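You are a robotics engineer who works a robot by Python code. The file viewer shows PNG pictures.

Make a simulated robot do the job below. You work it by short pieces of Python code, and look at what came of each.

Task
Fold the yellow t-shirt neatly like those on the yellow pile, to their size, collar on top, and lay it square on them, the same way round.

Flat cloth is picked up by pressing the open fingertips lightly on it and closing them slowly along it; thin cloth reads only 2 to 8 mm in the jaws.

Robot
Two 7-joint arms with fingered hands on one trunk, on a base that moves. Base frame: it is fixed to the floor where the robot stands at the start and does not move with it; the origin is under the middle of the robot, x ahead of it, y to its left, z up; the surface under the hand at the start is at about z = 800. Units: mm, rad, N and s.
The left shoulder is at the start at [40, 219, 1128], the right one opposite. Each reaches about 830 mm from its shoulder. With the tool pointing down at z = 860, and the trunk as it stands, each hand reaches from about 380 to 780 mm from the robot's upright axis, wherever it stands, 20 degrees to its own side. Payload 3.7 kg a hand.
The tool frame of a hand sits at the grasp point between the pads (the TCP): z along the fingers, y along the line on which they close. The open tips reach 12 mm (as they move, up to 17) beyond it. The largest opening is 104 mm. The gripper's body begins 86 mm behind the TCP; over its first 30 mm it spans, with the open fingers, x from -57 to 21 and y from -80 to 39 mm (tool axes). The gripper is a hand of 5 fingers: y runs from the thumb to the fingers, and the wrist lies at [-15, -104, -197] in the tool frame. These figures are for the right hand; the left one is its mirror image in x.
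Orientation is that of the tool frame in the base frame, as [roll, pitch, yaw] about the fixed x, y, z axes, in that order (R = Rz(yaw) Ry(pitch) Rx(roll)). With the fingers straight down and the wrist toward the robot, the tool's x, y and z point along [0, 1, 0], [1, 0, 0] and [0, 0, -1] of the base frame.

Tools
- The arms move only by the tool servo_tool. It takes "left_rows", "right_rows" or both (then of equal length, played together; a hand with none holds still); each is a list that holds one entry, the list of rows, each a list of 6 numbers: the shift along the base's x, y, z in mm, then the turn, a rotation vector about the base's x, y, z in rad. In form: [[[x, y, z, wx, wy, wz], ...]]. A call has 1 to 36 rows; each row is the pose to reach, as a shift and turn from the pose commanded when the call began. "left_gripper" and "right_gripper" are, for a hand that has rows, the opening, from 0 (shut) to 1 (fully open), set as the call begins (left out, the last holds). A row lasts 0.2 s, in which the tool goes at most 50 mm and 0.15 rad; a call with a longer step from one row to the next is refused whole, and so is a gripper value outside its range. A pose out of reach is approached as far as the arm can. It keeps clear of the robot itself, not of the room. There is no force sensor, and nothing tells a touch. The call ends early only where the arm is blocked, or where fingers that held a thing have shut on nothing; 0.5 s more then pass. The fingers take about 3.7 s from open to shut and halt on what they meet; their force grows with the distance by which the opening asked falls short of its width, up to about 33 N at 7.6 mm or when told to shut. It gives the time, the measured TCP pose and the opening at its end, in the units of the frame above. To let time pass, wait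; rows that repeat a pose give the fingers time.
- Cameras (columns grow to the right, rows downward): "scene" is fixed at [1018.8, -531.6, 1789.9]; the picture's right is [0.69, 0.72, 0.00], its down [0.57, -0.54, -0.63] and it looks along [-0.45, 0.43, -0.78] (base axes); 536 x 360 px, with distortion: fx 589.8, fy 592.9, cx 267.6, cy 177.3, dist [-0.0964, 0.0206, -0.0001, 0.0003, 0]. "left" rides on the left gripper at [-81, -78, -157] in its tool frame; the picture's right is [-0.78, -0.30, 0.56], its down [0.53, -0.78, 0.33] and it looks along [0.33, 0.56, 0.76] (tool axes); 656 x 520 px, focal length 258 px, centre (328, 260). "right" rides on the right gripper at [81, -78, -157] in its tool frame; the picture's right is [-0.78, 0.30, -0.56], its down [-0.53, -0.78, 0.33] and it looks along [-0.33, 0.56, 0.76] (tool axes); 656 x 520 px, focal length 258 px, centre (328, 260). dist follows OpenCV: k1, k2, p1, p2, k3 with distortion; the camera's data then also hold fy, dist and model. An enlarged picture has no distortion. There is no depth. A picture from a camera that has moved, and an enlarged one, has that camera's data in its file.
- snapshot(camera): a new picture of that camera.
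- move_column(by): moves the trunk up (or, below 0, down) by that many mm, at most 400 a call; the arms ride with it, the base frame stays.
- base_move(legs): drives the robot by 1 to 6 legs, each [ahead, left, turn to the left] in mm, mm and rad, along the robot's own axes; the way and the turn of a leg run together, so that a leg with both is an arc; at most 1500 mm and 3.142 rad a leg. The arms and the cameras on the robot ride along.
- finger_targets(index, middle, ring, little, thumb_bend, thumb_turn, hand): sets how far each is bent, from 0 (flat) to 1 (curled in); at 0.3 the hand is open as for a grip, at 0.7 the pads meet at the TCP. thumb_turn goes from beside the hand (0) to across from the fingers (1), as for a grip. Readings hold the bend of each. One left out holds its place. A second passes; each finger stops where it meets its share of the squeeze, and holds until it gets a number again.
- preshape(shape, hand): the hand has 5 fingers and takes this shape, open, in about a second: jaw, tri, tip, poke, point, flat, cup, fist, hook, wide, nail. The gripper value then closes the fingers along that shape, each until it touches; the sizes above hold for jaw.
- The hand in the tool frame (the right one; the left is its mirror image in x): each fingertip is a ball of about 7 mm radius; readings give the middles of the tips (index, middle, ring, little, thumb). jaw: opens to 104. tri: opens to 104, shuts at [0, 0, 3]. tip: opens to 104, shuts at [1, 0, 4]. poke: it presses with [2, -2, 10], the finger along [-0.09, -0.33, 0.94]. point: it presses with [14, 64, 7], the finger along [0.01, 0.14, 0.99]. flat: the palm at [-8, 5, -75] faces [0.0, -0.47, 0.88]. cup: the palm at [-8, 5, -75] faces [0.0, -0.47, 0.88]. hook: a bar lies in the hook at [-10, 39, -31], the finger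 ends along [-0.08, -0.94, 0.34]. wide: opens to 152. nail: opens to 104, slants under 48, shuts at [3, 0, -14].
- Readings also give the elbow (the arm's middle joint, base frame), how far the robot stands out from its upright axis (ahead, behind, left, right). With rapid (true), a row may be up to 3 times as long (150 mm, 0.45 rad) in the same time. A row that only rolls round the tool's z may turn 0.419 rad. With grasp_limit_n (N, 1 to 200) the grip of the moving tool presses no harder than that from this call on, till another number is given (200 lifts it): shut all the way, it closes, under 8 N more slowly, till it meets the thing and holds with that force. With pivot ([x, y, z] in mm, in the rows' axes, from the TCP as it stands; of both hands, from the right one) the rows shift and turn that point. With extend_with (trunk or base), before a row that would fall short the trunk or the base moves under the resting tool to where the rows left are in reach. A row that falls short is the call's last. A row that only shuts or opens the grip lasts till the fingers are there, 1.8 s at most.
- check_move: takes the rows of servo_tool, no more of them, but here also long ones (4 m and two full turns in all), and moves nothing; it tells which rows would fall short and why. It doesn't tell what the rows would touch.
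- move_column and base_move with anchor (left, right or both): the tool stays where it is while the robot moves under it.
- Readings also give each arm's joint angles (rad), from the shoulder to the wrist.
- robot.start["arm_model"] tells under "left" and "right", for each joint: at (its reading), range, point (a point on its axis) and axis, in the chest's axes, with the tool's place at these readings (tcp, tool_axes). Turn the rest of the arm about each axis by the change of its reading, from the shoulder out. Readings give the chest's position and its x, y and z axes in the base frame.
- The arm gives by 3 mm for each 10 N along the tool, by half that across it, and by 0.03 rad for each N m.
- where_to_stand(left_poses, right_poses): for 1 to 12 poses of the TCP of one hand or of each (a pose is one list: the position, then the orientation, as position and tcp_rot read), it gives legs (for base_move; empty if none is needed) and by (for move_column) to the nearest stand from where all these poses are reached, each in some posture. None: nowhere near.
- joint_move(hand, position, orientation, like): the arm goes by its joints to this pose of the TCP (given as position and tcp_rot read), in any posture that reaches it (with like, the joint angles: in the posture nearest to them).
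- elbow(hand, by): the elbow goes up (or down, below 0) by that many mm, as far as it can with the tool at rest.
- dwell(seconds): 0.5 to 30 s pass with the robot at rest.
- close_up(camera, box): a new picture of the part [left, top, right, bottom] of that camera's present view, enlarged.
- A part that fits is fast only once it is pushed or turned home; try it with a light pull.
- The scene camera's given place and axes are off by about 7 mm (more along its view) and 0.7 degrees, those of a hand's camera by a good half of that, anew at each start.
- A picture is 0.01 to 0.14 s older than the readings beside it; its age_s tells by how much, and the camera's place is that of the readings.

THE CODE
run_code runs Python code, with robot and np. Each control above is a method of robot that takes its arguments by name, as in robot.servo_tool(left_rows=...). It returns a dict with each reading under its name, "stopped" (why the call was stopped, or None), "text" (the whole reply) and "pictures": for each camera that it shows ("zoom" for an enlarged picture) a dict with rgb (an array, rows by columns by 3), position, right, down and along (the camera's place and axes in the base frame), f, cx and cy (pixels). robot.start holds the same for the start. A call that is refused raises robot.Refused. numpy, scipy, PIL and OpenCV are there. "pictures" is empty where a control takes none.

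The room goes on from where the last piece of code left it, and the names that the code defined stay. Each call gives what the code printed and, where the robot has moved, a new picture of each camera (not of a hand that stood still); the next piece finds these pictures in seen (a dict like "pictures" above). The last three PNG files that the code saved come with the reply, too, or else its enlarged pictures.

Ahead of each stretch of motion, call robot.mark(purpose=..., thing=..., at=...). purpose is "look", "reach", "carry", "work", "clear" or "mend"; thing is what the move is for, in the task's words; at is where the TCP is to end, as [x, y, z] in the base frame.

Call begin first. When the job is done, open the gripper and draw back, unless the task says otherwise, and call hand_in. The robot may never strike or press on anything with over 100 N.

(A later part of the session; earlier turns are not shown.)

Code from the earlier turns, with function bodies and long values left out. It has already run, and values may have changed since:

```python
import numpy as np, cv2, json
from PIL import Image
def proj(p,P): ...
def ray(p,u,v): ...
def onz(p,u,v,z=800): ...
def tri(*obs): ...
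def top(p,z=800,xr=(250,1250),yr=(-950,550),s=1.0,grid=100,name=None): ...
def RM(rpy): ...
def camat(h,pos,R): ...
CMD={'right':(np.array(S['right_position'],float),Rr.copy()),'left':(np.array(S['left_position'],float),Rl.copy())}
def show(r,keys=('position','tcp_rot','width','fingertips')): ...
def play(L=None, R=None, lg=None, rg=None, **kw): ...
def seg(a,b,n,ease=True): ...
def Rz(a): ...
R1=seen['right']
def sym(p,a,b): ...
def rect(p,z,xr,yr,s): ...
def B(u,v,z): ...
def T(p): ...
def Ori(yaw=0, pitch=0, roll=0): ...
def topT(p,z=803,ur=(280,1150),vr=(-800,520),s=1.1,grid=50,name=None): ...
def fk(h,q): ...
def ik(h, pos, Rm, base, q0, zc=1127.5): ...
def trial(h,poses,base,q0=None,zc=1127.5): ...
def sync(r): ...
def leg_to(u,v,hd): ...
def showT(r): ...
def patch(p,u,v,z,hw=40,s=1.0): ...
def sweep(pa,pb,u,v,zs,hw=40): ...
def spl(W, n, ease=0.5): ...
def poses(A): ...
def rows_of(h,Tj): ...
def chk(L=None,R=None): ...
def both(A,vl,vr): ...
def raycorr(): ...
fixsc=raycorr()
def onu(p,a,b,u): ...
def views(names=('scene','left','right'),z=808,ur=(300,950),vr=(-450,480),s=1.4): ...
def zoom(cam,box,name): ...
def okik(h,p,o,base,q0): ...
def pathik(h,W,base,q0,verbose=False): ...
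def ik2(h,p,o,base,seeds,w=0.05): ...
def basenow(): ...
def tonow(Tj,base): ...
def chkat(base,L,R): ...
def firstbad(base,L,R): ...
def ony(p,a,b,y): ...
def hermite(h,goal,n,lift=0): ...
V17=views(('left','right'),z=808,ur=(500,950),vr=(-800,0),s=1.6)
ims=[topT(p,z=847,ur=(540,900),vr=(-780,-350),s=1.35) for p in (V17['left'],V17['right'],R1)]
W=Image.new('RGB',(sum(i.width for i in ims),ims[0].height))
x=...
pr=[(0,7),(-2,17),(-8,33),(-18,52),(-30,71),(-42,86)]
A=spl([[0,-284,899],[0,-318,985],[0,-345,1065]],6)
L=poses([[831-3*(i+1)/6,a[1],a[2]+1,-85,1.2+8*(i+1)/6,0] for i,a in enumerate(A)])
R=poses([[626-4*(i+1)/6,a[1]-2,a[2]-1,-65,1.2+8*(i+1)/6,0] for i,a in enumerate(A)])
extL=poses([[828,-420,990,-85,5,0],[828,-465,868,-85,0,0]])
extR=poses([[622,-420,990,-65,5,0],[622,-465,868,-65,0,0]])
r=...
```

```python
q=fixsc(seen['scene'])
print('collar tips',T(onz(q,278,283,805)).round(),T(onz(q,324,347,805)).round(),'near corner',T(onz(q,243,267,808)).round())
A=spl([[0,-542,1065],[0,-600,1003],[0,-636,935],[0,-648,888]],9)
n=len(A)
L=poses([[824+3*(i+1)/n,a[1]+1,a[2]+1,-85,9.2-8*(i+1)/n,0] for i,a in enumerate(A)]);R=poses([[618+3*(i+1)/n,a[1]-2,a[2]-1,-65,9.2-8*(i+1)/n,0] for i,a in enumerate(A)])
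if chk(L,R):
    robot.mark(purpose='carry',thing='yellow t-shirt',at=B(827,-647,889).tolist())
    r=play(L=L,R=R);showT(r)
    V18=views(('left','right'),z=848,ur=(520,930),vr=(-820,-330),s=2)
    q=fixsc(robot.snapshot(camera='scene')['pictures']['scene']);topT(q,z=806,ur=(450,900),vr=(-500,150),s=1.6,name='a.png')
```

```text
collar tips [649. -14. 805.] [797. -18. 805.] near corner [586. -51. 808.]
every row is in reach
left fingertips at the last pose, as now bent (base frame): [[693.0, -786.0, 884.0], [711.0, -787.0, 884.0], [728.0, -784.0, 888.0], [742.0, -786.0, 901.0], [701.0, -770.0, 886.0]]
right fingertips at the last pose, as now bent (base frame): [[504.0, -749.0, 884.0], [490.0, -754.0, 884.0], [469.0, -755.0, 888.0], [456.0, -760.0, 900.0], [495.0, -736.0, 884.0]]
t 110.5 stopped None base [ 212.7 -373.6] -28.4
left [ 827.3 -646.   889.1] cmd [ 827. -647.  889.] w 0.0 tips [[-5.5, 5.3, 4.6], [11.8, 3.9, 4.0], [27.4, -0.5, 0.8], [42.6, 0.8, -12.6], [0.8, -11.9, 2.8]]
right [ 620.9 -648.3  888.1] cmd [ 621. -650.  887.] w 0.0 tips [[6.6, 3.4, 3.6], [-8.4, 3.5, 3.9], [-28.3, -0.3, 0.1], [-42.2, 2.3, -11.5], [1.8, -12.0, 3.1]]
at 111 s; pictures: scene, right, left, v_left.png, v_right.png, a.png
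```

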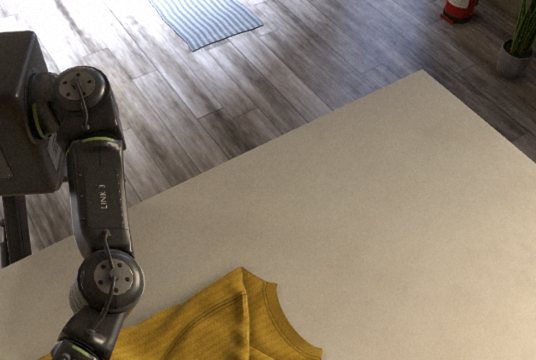

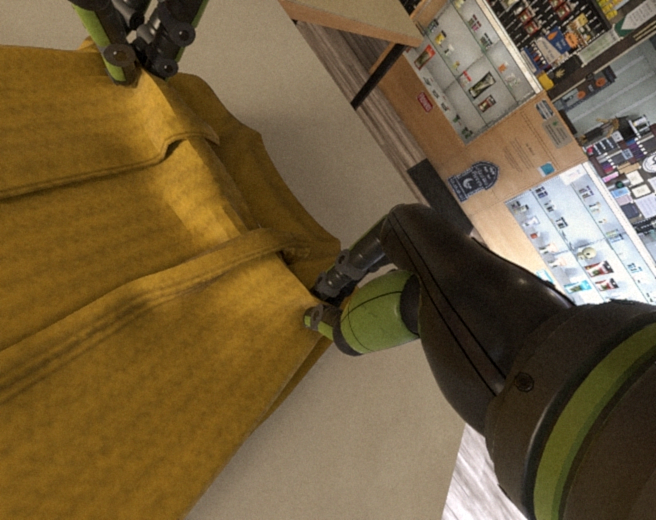

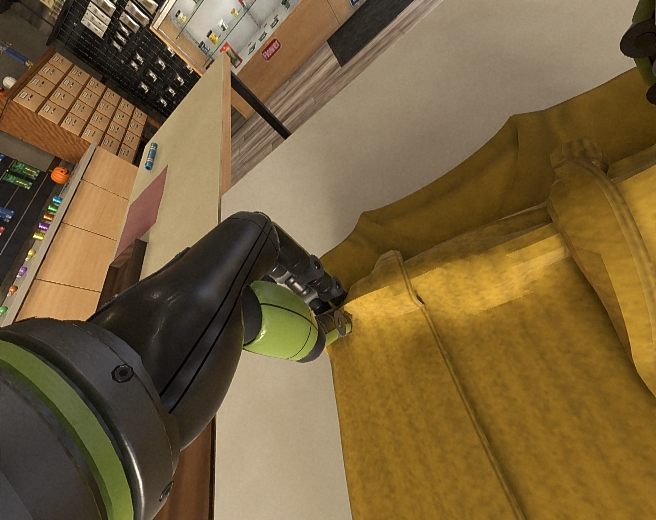

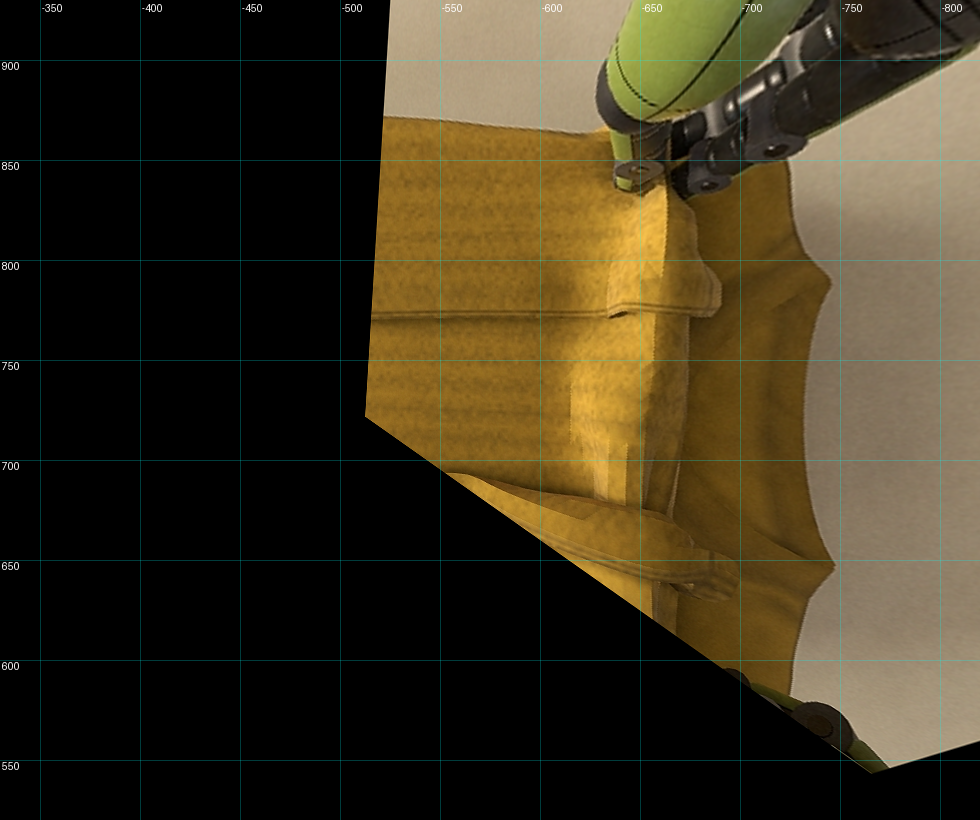

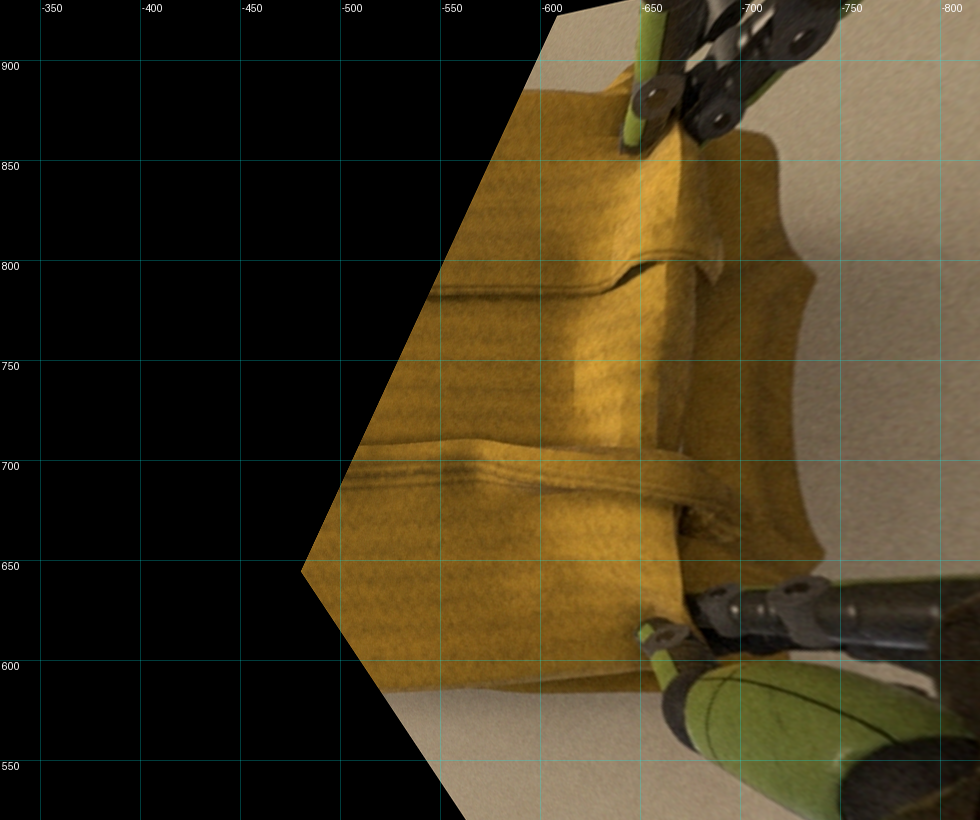

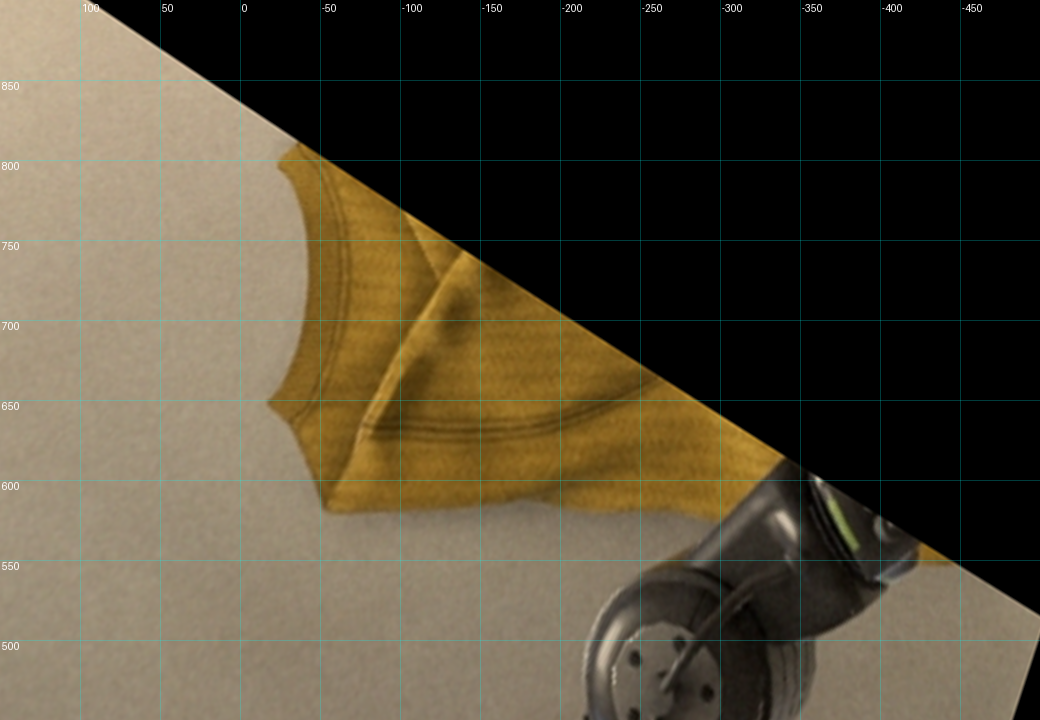

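```python
za=zoom('left',[340,120,640,360],'a.png');zb=zoom('right',[100,40,380,340],'b.png')
```

```text
at 111 s; pictures: a.png, b.png
```

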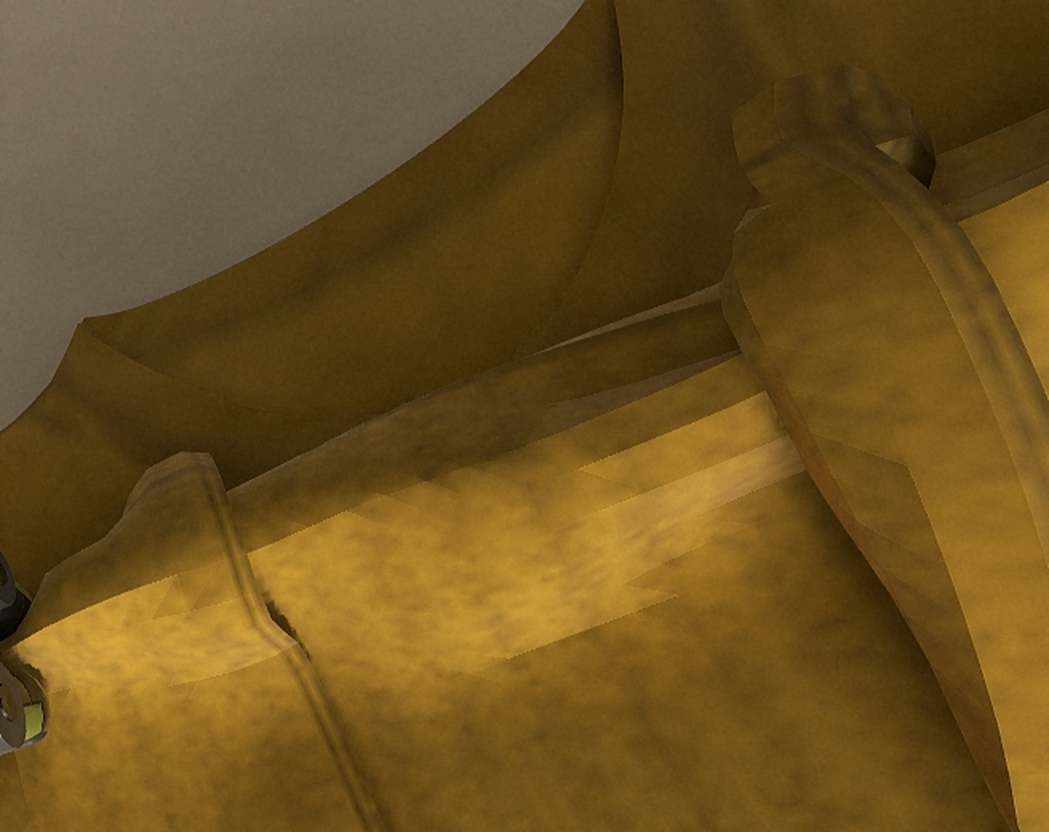

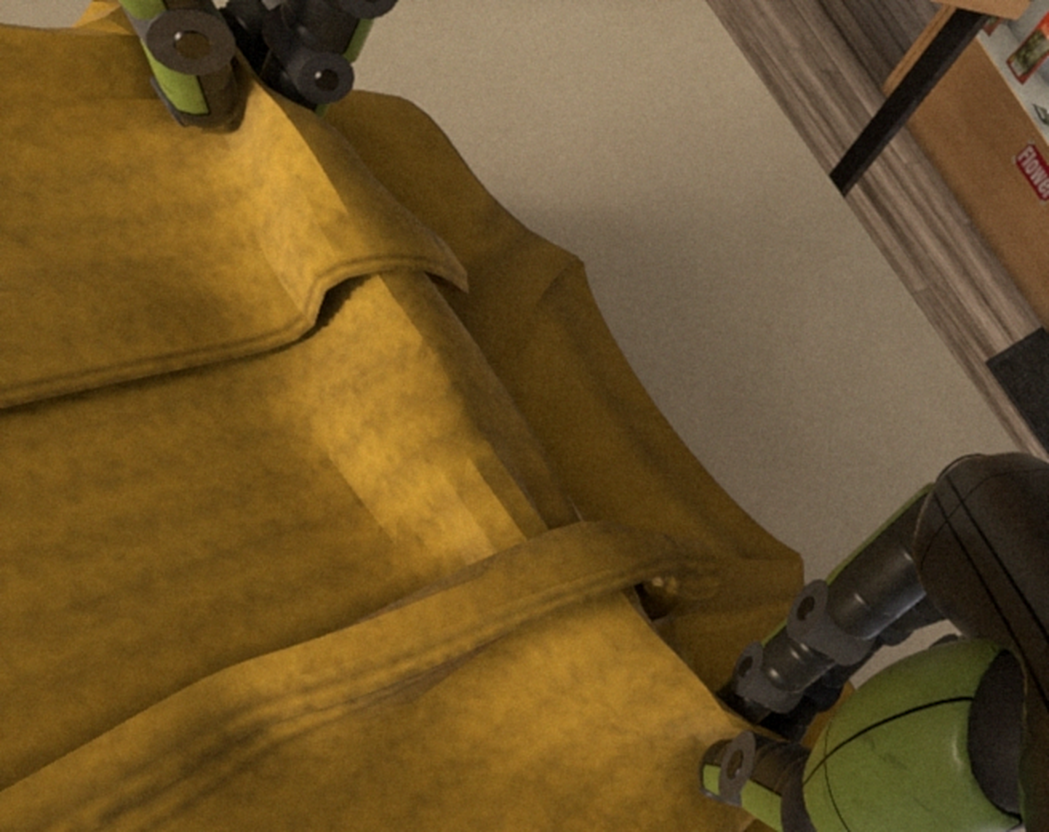

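```python
robot.mark(purpose='carry',thing='yellow t-shirt',at=B(827,-655,866).tolist())
pr=[(-653,887,6),(-657,882,11),(-657,874,13),(-655,867,12)]
L=poses([[827,v+1,z,-85,p,0] for v,z,p in pr]);R=poses([[620,v-1,z-3,-65,p,0] for v,z,p in pr])
pr2=[(-655,866,10),(-656,865,7),(-658,865,4),(-661,865,2),(-665,865,1),(-669,865,1),(-673,867,1),(-675,878,1),(-672,902,1),(-664,932,1),(-650,955,1)]
L2_=poses([[827,v+1,z,-85,p,0] for v,z,p in pr2]);R2_=poses([[620,v-1,z-3,-65,p,0] for v,z,p in pr2])
if chk(L+L2_,R+R2_):
    r=play(L=L,R=R);showT(r)
    robot.mark(purpose='clear',thing='yellow t-shirt',at=B(827,-650,955).tolist())
    r=play(L=L2_,R=R2_,lg=0.42,rg=0.42);showT(r)
    V19=views(('left','right'),z=852,ur=(520,930),vr=(-820,-330),s=2)
```

```text
every row is in reach
left fingertips at the last pose, as now bent (base frame): [[693.0, -788.0, 950.0], [711.0, -789.0, 950.0], [727.0, -786.0, 954.0], [741.0, -788.0, 967.0], [701.0, -772.0, 952.0]]
right fingertips at the last pose, as now bent (base frame): [[503.0, -750.0, 949.0], [488.0, -754.0, 949.0], [468.0, -756.0, 953.0], [455.0, -761.0, 965.0], [494.0, -736.0, 949.0]]
t 111.6 stopped None base [ 212.7 -373.7] -28.4
left [ 826.4 -653.5  878.3] cmd [ 827. -654.  867.] w 0.0 tips [[-5.5, 5.3, 4.6], [11.8, 3.9, 4.0], [27.4, -0.5, 0.8], [42.6, 0.8, -12.6], [0.8, -11.9, 2.8]]
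right [ 620.  -653.9  874.5] cmd [ 620. -656.  864.] w 0.0 tips [[8.1, 3.8, 4.8], [-9.3, 5.3, 5.6], [-28.3, -0.3, 0.1], [-42.2, 2.3, -11.5], [2.2, -11.2, 2.7]]
t 114.5 stopped None base [ 212.7 -373.6] -28.4
left [ 827.3 -647.6  955.1] cmd [ 827. -649.  955.] w 45.0 tips [[-6.1, 29.3, 4.3], [10.6, 29.2, 3.7], [28.1, 28.9, 1.0], [43.2, 32.0, -12.2], [0.3, -30.0, 2.8]]
right [ 620.4 -649.4  953.5] cmd [ 620. -651.  952.] w 44.3 tips [[6.1, 28.6, 3.5], [-11.0, 28.6, 4.2], [-27.2, 29.9, -0.1], [-43.3, 31.3, -11.9], [-0.1, -29.3, 4.2]]
at 114 s; pictures: scene, right, left, v_left.png, v_right.png
```

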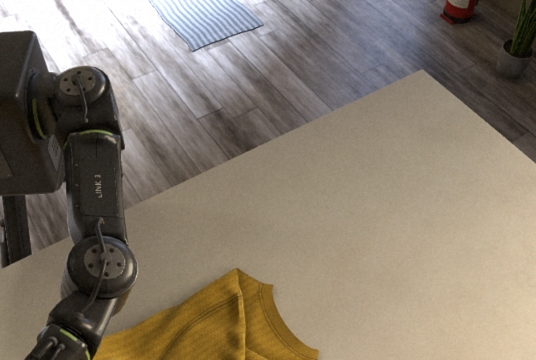

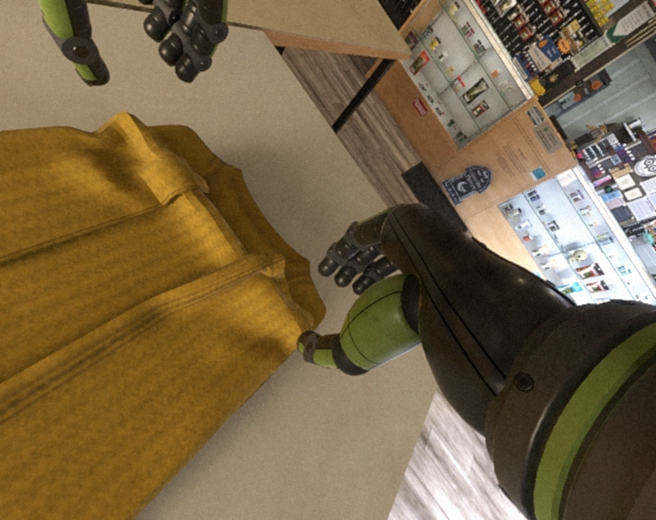

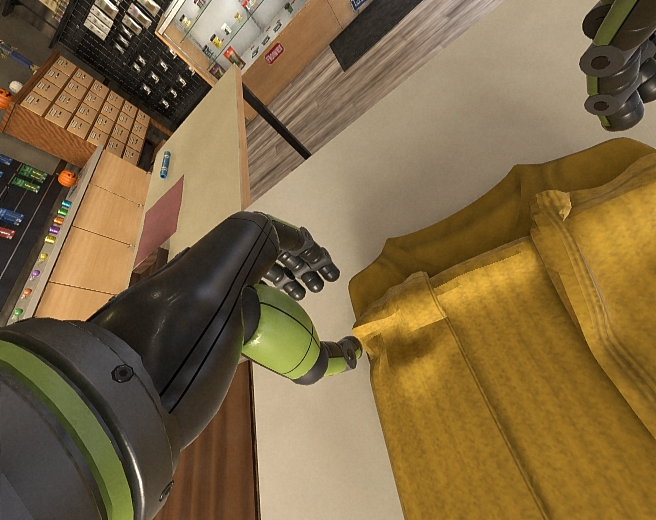

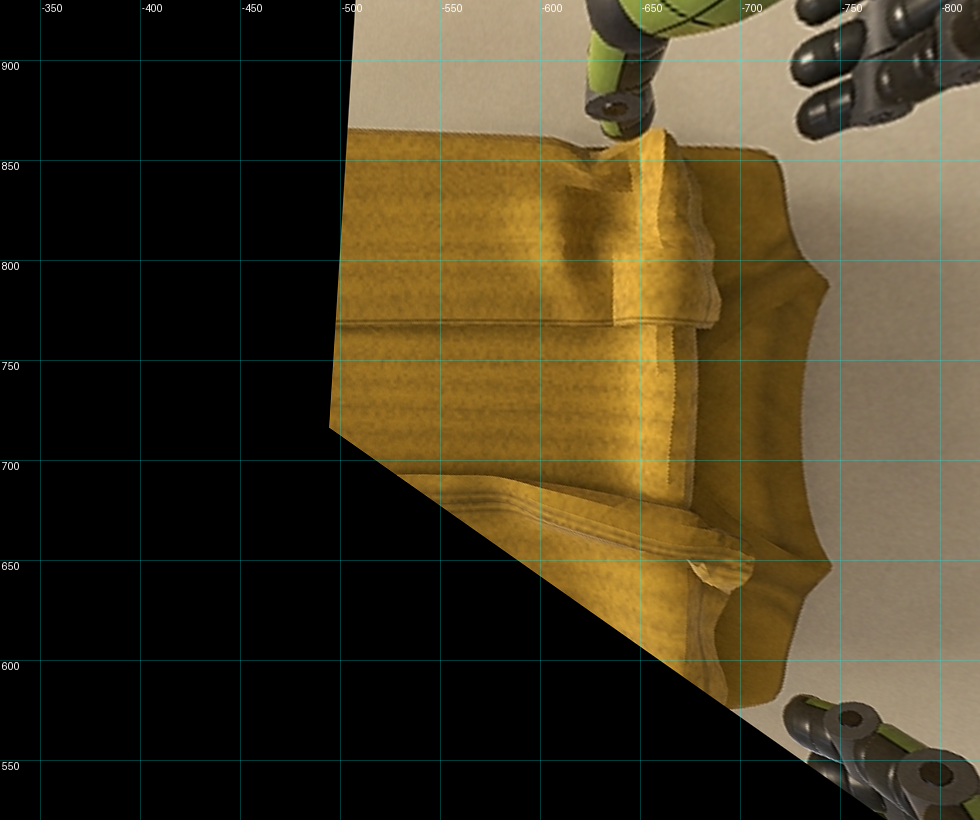

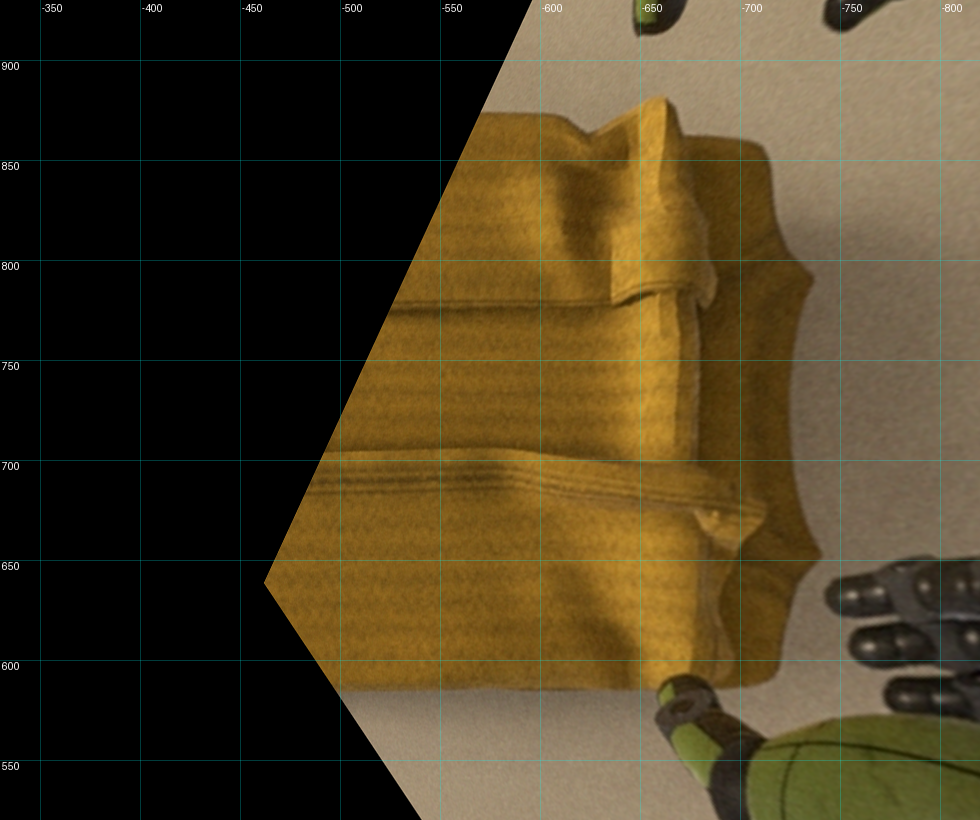

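```python
def hmap(pa,pb,ur,vr,zs,s=1.0,win=13,shift=(0,0),name=None,lo=None,hi=None):
    best=None
    def g(p,z,du=0,dv=0):
        I=np.array(topT(p,z=z,ur=(ur[0]+du,ur[1]+du),vr=(vr[0]+dv,vr[1]+dv),s=s,grid=0)).astype(np.float32)
        m=I.sum(-1)>0;I=np.log(I[...,:2].mean(-1)+8);I=cv2.GaussianBlur(I,(0,0),0.9)-cv2.GaussianBlur(I,(0,0),5);return I,m
    C=[]
    for z in zs:
        A,ma=g(pa,z);Bb,mb=g(pb,z,*shift);bl=lambda X:cv2.GaussianBlur(X,(0,0),win/2.5)
        C.append(np.where(ma&mb,bl(A*Bb)/np.sqrt(bl(A*A)*bl(Bb*Bb)+1e-10),-1))
    C=np.array(C);H=np.array(zs)[C.argmax(0)].astype(float);Q=C.max(0);H[Q<0.45]=np.nan
    if name:
        lo=lo or zs[0];hi=hi or zs[-1]
        c=cv2.applyColorMap((np.nan_to_num((H-lo)/(hi-lo)).clip(0,1)*255).astype(np.uint8),cv2.COLORMAP_TURBO)[...,::-1].copy();c[np.isnan(H)]=0
        Image.fromarray(c).resize((c.shape[1]*2,c.shape[0]*2),Image.NEAREST).save(name)
    return H
def htab(H,ur,vr,step=20,s=1.0):
    print('     '+' '.join('%4d'%(vr[1]-j/s) for j in range(step//2,H.shape[1],step)))
    for i in range(step//2,H.shape[0],step):
        row=[]
        for j in range(step//2,H.shape[1],step):
            w=H[max(0,i-4):i+5,max(0,j-4):j+5];row.append('%4d'%np.nanmedian(w) if np.isfinite(w).mean()>0.4 else '   .')
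        print('%4d '%(ur[1]-i/s)+' '.join(row))
zl=zoom('left',[330,100,656,400],'a.png');zr=zoom('right',[20,70,360,400],'b.png')
ur,vr=(570,890),(-770,-500)
H=hmap(zl,zr,ur,vr,list(range(830,900,2)),shift=(3,0),name='c.png');htab(H,ur,vr,step=16)
```

```text
-508 -524 -540 -556 -572 -588 -604 -620 -636 -652 -668 -684 -700 -716 -732 -748 -764
 882    .    .    .    .    .    .    .    .    .  884  890    .  842    .    .    .    .
 866    .    .    .    .    .    .    .  898    .  896  888  858  854  848    .    .    .
 850    .    .    .    .    .    .  872  866    .  860  860  858  854  832    .  830    .
 834    .    .    .    .    .    .  872  836  832  854    .    .    .    .    .    .    .
 818    .    .    .    .    .  872  870  870  870  864    .  856  851    .    .  830    .
 802    .    .    .    .    .    .  866  866  870  852  860  848    .    .    .  836  832
 786    .    .    .    .    .    .  870  870  854  886  850  856  862    .    .    .    .
 770    .    .    .    .    .  868  870  870  886  886    .    .  870    .    .    .    .
 754    .    .    .    .    .  868  868  872  882  874  866  860  852    .    .    .  888
 738    .    .    .    .    .  868  868  870  878  870  864  858  842  834    .    .    .
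 722    .    .    .    .    .  868  868  870  876  838  862  860  846  830    .    .    .
 706    .    .    .    .  880  882  830  872  878  878  868  862  844  838  830  830    .
 690    .    .    .    .  880  884  888  888  886    .  876  874    .  842  832  830  830
 674    .    .    .    .    .    .  834  832  898  840  840  870    .  840  836  830  830
 658    .    .    .    .    .    .    .    .  892  894  894  830    .  858    .  840  836
 642    .    .    .    .    .    .    .    .    .  894  892    .    .  858    .    .    .
 626    .    .    .    .    .    .    .    .    .  862  878  872  864    .  881    .    .
 610    .    .    .    .    .    .    .    .    .  848  832  878    .    .    .    .    .
 594    .    .    .    .    .    .    .    .    .    .    .  858    .    .  830  830    .
 578    .    .    .    .    .    .    .    .    .    .    .    .  844  888  876  830  832
at 114 s; pictures: a.png, b.png, c.png
```

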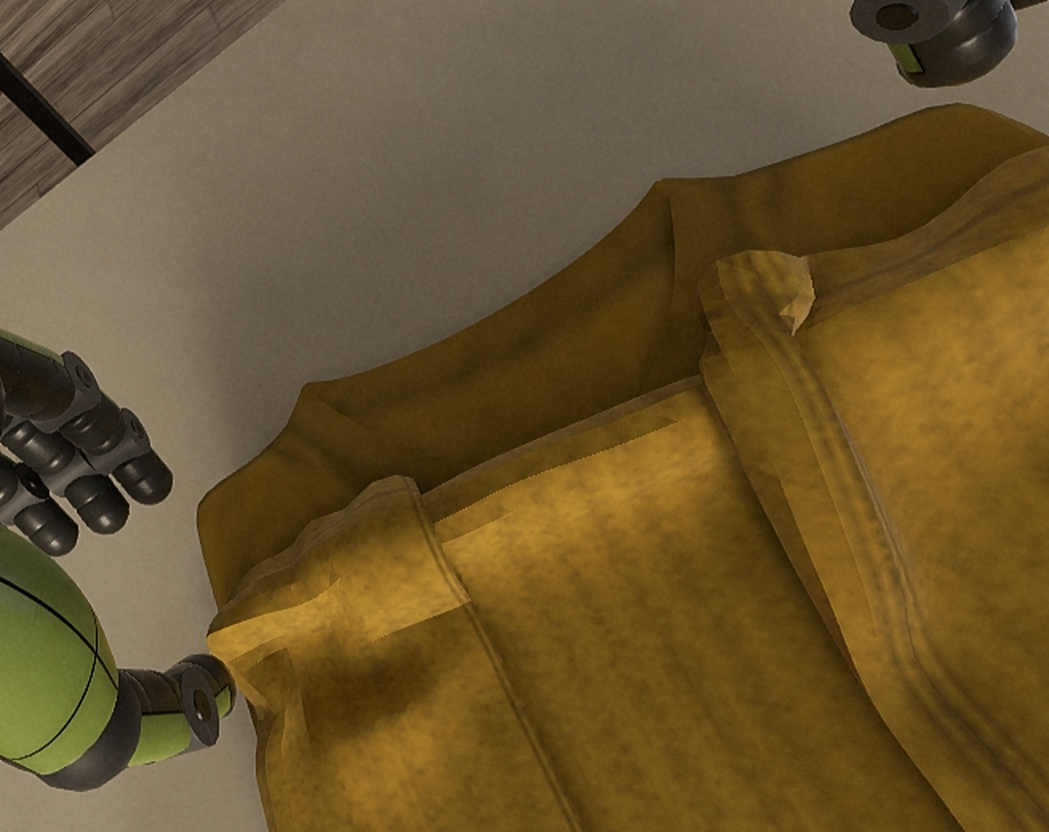

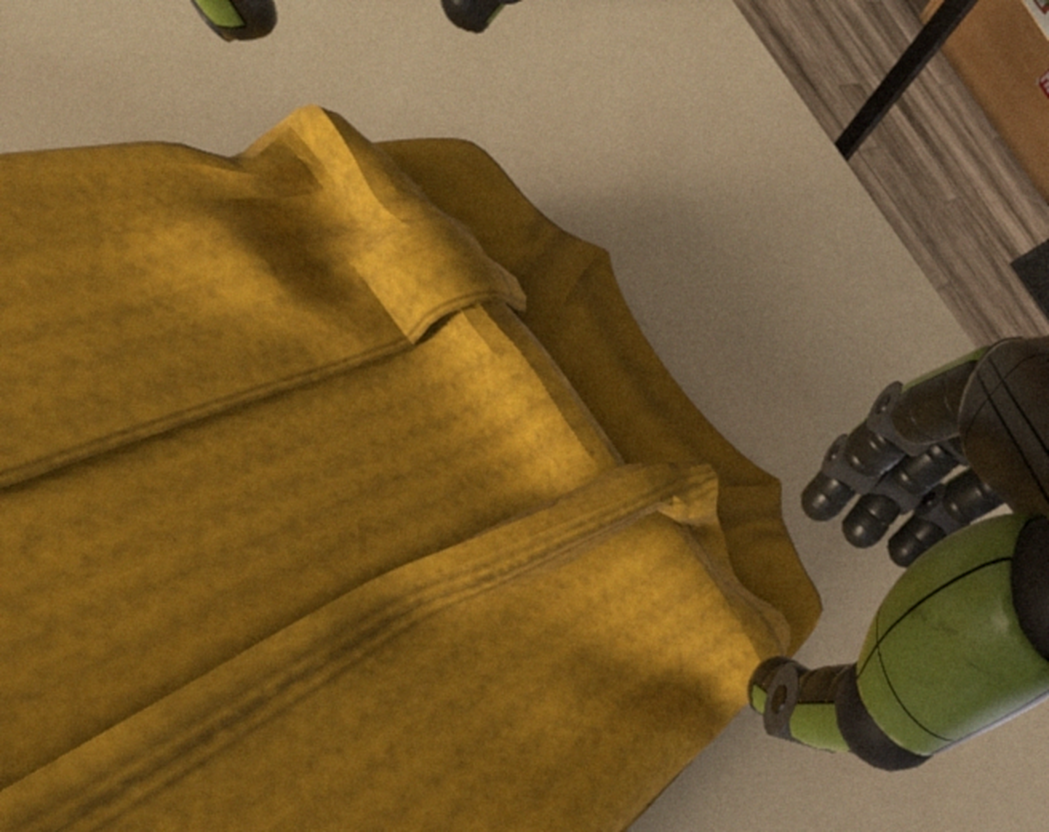

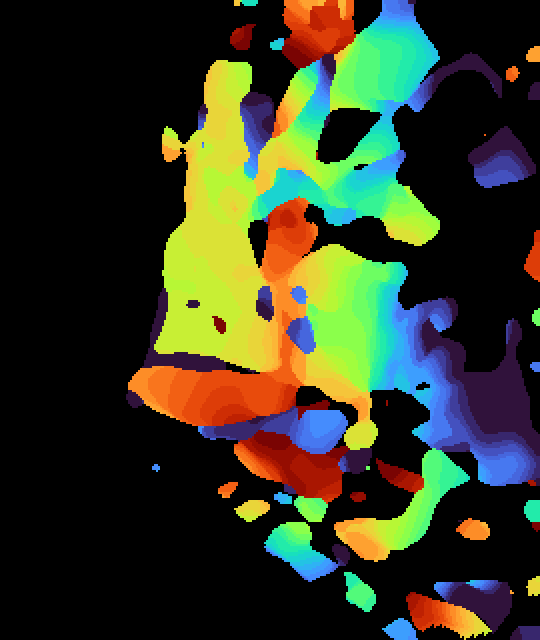

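```python
robot.mark(purpose='mend',thing='yellow t-shirt',at=B(820,-668,874).tolist())
pr=[(0,70),(-3,60),(-6,51),(-8,43),(-9,36),(-9,30),(-8,24),(-6,17),(-3,10),(0,4),(2,0.5),(0,0),(-5,0),(-11,0),(-17,0),(-20,2),(-20,16),(-14,42),(-2,72)]
L=poses([[820,-649+a,874+b_,-85,0,0] for a,b_ in pr]);R=poses([[628,-657+a,871+b_,-70,0,0] for a,b_ in pr])
if chk(L,R):
    r=play(L=L[:12],R=R[:12],lg=0,rg=0);showT(r)
    zl=zoom('left',[300,130,656,400],'a.png');zr=zoom('right',[50,40,380,360],'b.png')
```

```text
every row is in reach
left fingertips at the last pose, as now bent (base frame): [[684.0, -813.0, 942.0], [701.0, -814.0, 942.0], [718.0, -816.0, 946.0], [732.0, -820.0, 958.0], [695.0, -754.0, 943.0]]
right fingertips at the last pose, as now bent (base frame): [[513.0, -785.0, 940.0], [496.0, -788.0, 940.0], [480.0, -792.0, 944.0], [465.0, -796.0, 956.0], [497.0, -728.0, 941.0]]
t 117.3 stopped None base [ 212.7 -373.7] -28.4
left [ 820.3 -648.1  876.6] cmd [ 820. -649.  874.] w 0.0 tips [[-6.6, 3.0, 3.5], [12.9, -0.4, 3.1], [27.9, 0.0, 0.6], [43.2, 1.0, -12.6], [0.6, 1.3, 1.0]]
right [ 628.5 -655.3  873.6] cmd [ 628. -657.  871.] w 0.0 tips [[7.4, 0.0, 3.0], [-11.6, 0.3, 4.7], [-27.0, -0.3, 0.2], [-42.7, 0.7, -11.4], [-2.1, 0.9, 1.2]]
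at 119 s; pictures: scene, right, left, a.png, b.png
```

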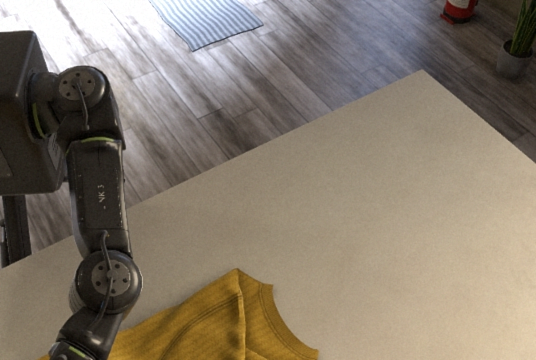

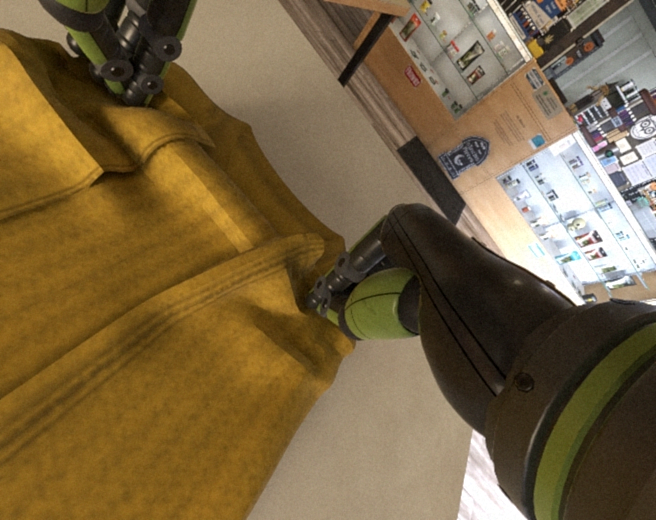

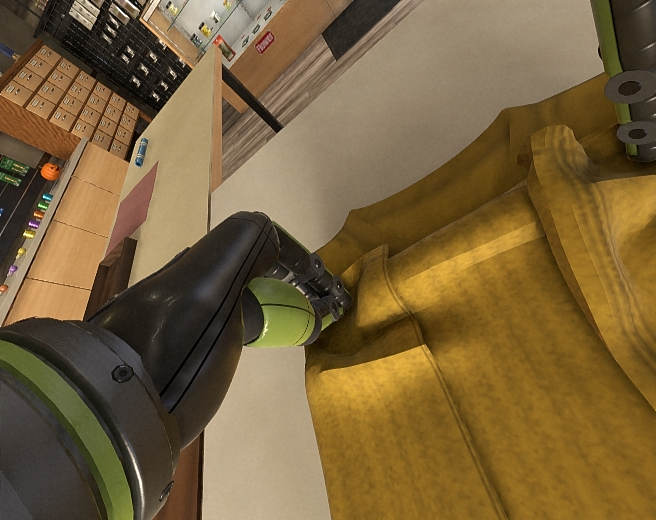

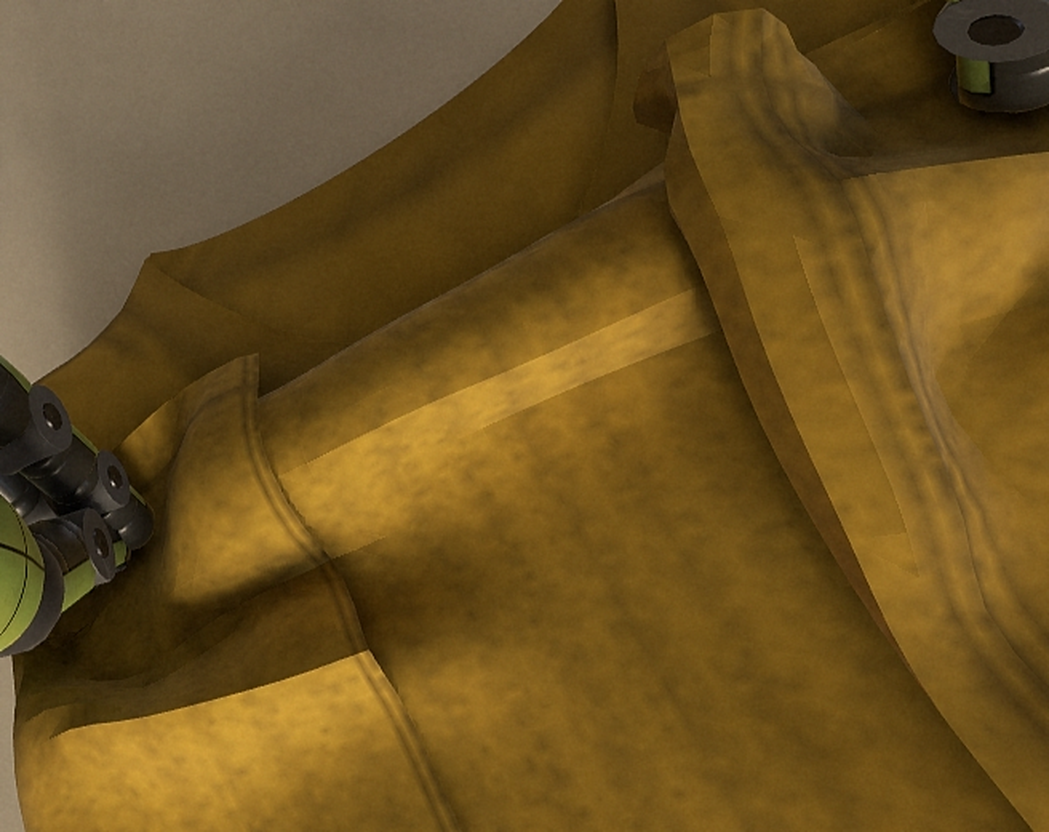

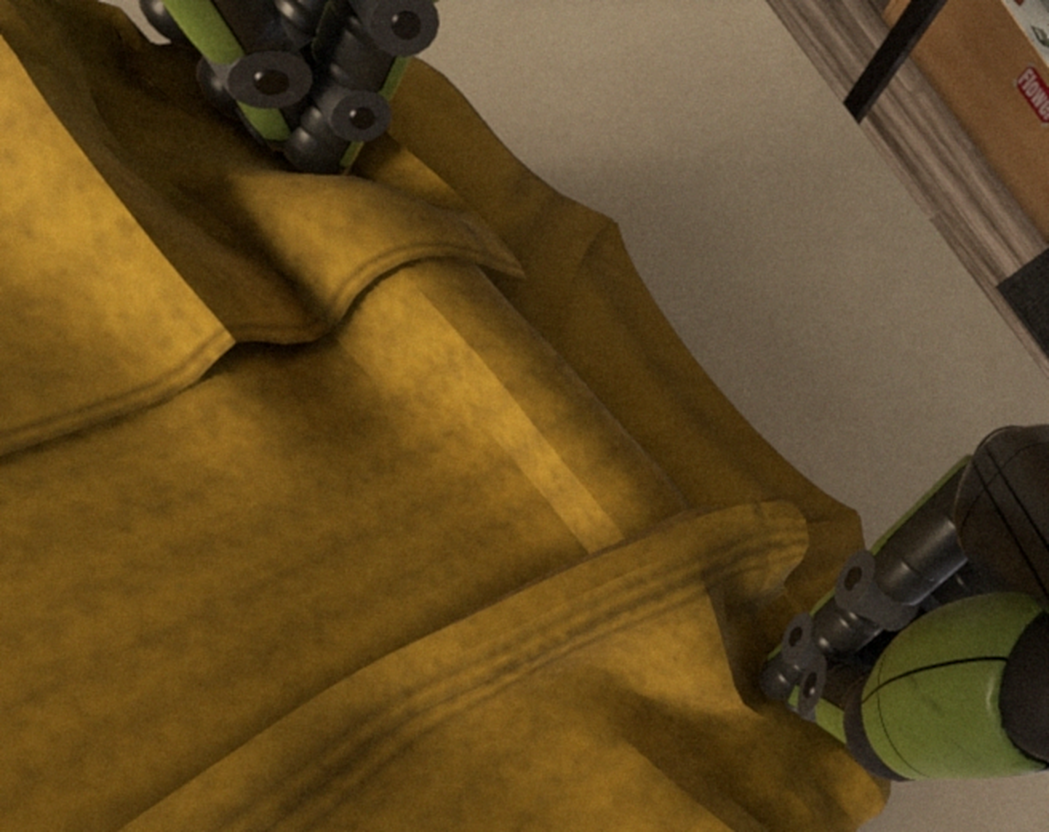

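```python
pr=[(-4,1),(-10,1),(-16,1),(-21,1),(-22,3),(-21,16),(-14,42),(-2,72)]
L=poses([[820,-649+a,874+b_,-85,0,0] for a,b_ in pr]);R=poses([[628,-657+a,871+b_,-70,0,0] for a,b_ in pr])
r=play(L=L,R=R);showT(r)
zl=zoom('left',[330,100,656,400],'a.png');zr=zoom('right',[20,70,360,400],'b.png')
H=hmap(zl,zr,ur,vr,list(range(830,900,2)),shift=(4,0));htab(H,ur,vr,step=16)
V20=views(('left',),z=862,ur=(520,930),vr=(-820,-330),s=2)
```

```text
t 122.7 stopped None base [ 212.7 -373.7] -28.4
left [ 820.4 -649.4  946. ] cmd [ 820. -651.  946.] w 0.0 tips [[-7.7, 4.2, 5.1], [11.8, 2.3, 3.5], [27.5, 2.3, 0.1], [42.6, 4.8, -11.6], [1.3, -2.6, 1.5]]
right [ 628.5 -657.7  943.6] cmd [ 628. -659.  943.] w 0.0 tips [[6.7, 5.4, 5.5], [-11.8, 3.0, 4.1], [-26.8, 4.4, -0.4], [-41.8, 5.4, -12.3], [-1.1, -2.5, 1.8]]
     -508 -524 -540 -556 -572 -588 -604 -620 -636 -652 -668 -684 -700 -716 -732 -748 -764
 882    .    .    .    .    .    .  830    .  856    .    .    .  856    .    .    .    .
 866    .    .    .    .    .    .  838  868  868  862    .    .  870  836    .    .  894
 850    .    .    .    .    .  870  866  870  868  866  858  888  886    .    .  830  896
 834    .    .    .    .    .  894  878  838  872  866  864  872  830  834    .    .  838
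 818    .    .    .    .    .    .  852  852  864  866  872    .  844  830    .  830    .
 802    .    .    .    .    .    .  858  864  868  874  870  852  844  830    .  832  830
 786    .    .    .    .    .    .  868  868  866  878  876  830  838  830    .    .    .
 770    .    .    .    .    .  866  872  870  876  882    .    .    .    .    .    .    .
 754    .    .    .    .    .  866  870  868  874  880  834  850  838    .    .    .  898
 738    .    .    .    .    .  866  866  866  876  882  838  852  840  830    .    .    .
 722    .    .    .    .    .  866  866  866  874  882  868  856  844  830    .  834  896
 706    .    .    .    .  878  878  880  876  878  884  870  858  846  836  830  834    .
 690    .    .    .    .  876  880  882  886  890  894  898    .  846  836  830  830    .
 674    .    .    .    .    .    .  882  888  894  894  896  894  836    .  832  830  830
 658    .    .    .    .    .    .    .  876  884  886  880  876  866  858  854  840  834
 642    .    .    .    .    .    .    .    .    .  884  878  870  862  858    .  892  882
 626    .    .    .    .    .    .    .    .    .    .  878  870  856    .  884    .    .
 610    .    .    .    .    .    .    .    .  830    .    .    .    .    .    .    .    .
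 594    .    .    .    .    .    .    .    .    .    .    .    .    .    .    .    .    .
 578    .    .    .    .    .    .    .    .    .    .    .    .    .    .    .    .    .
at 123 s; pictures: scene, right, left, a.png, b.png, v_left.png
```

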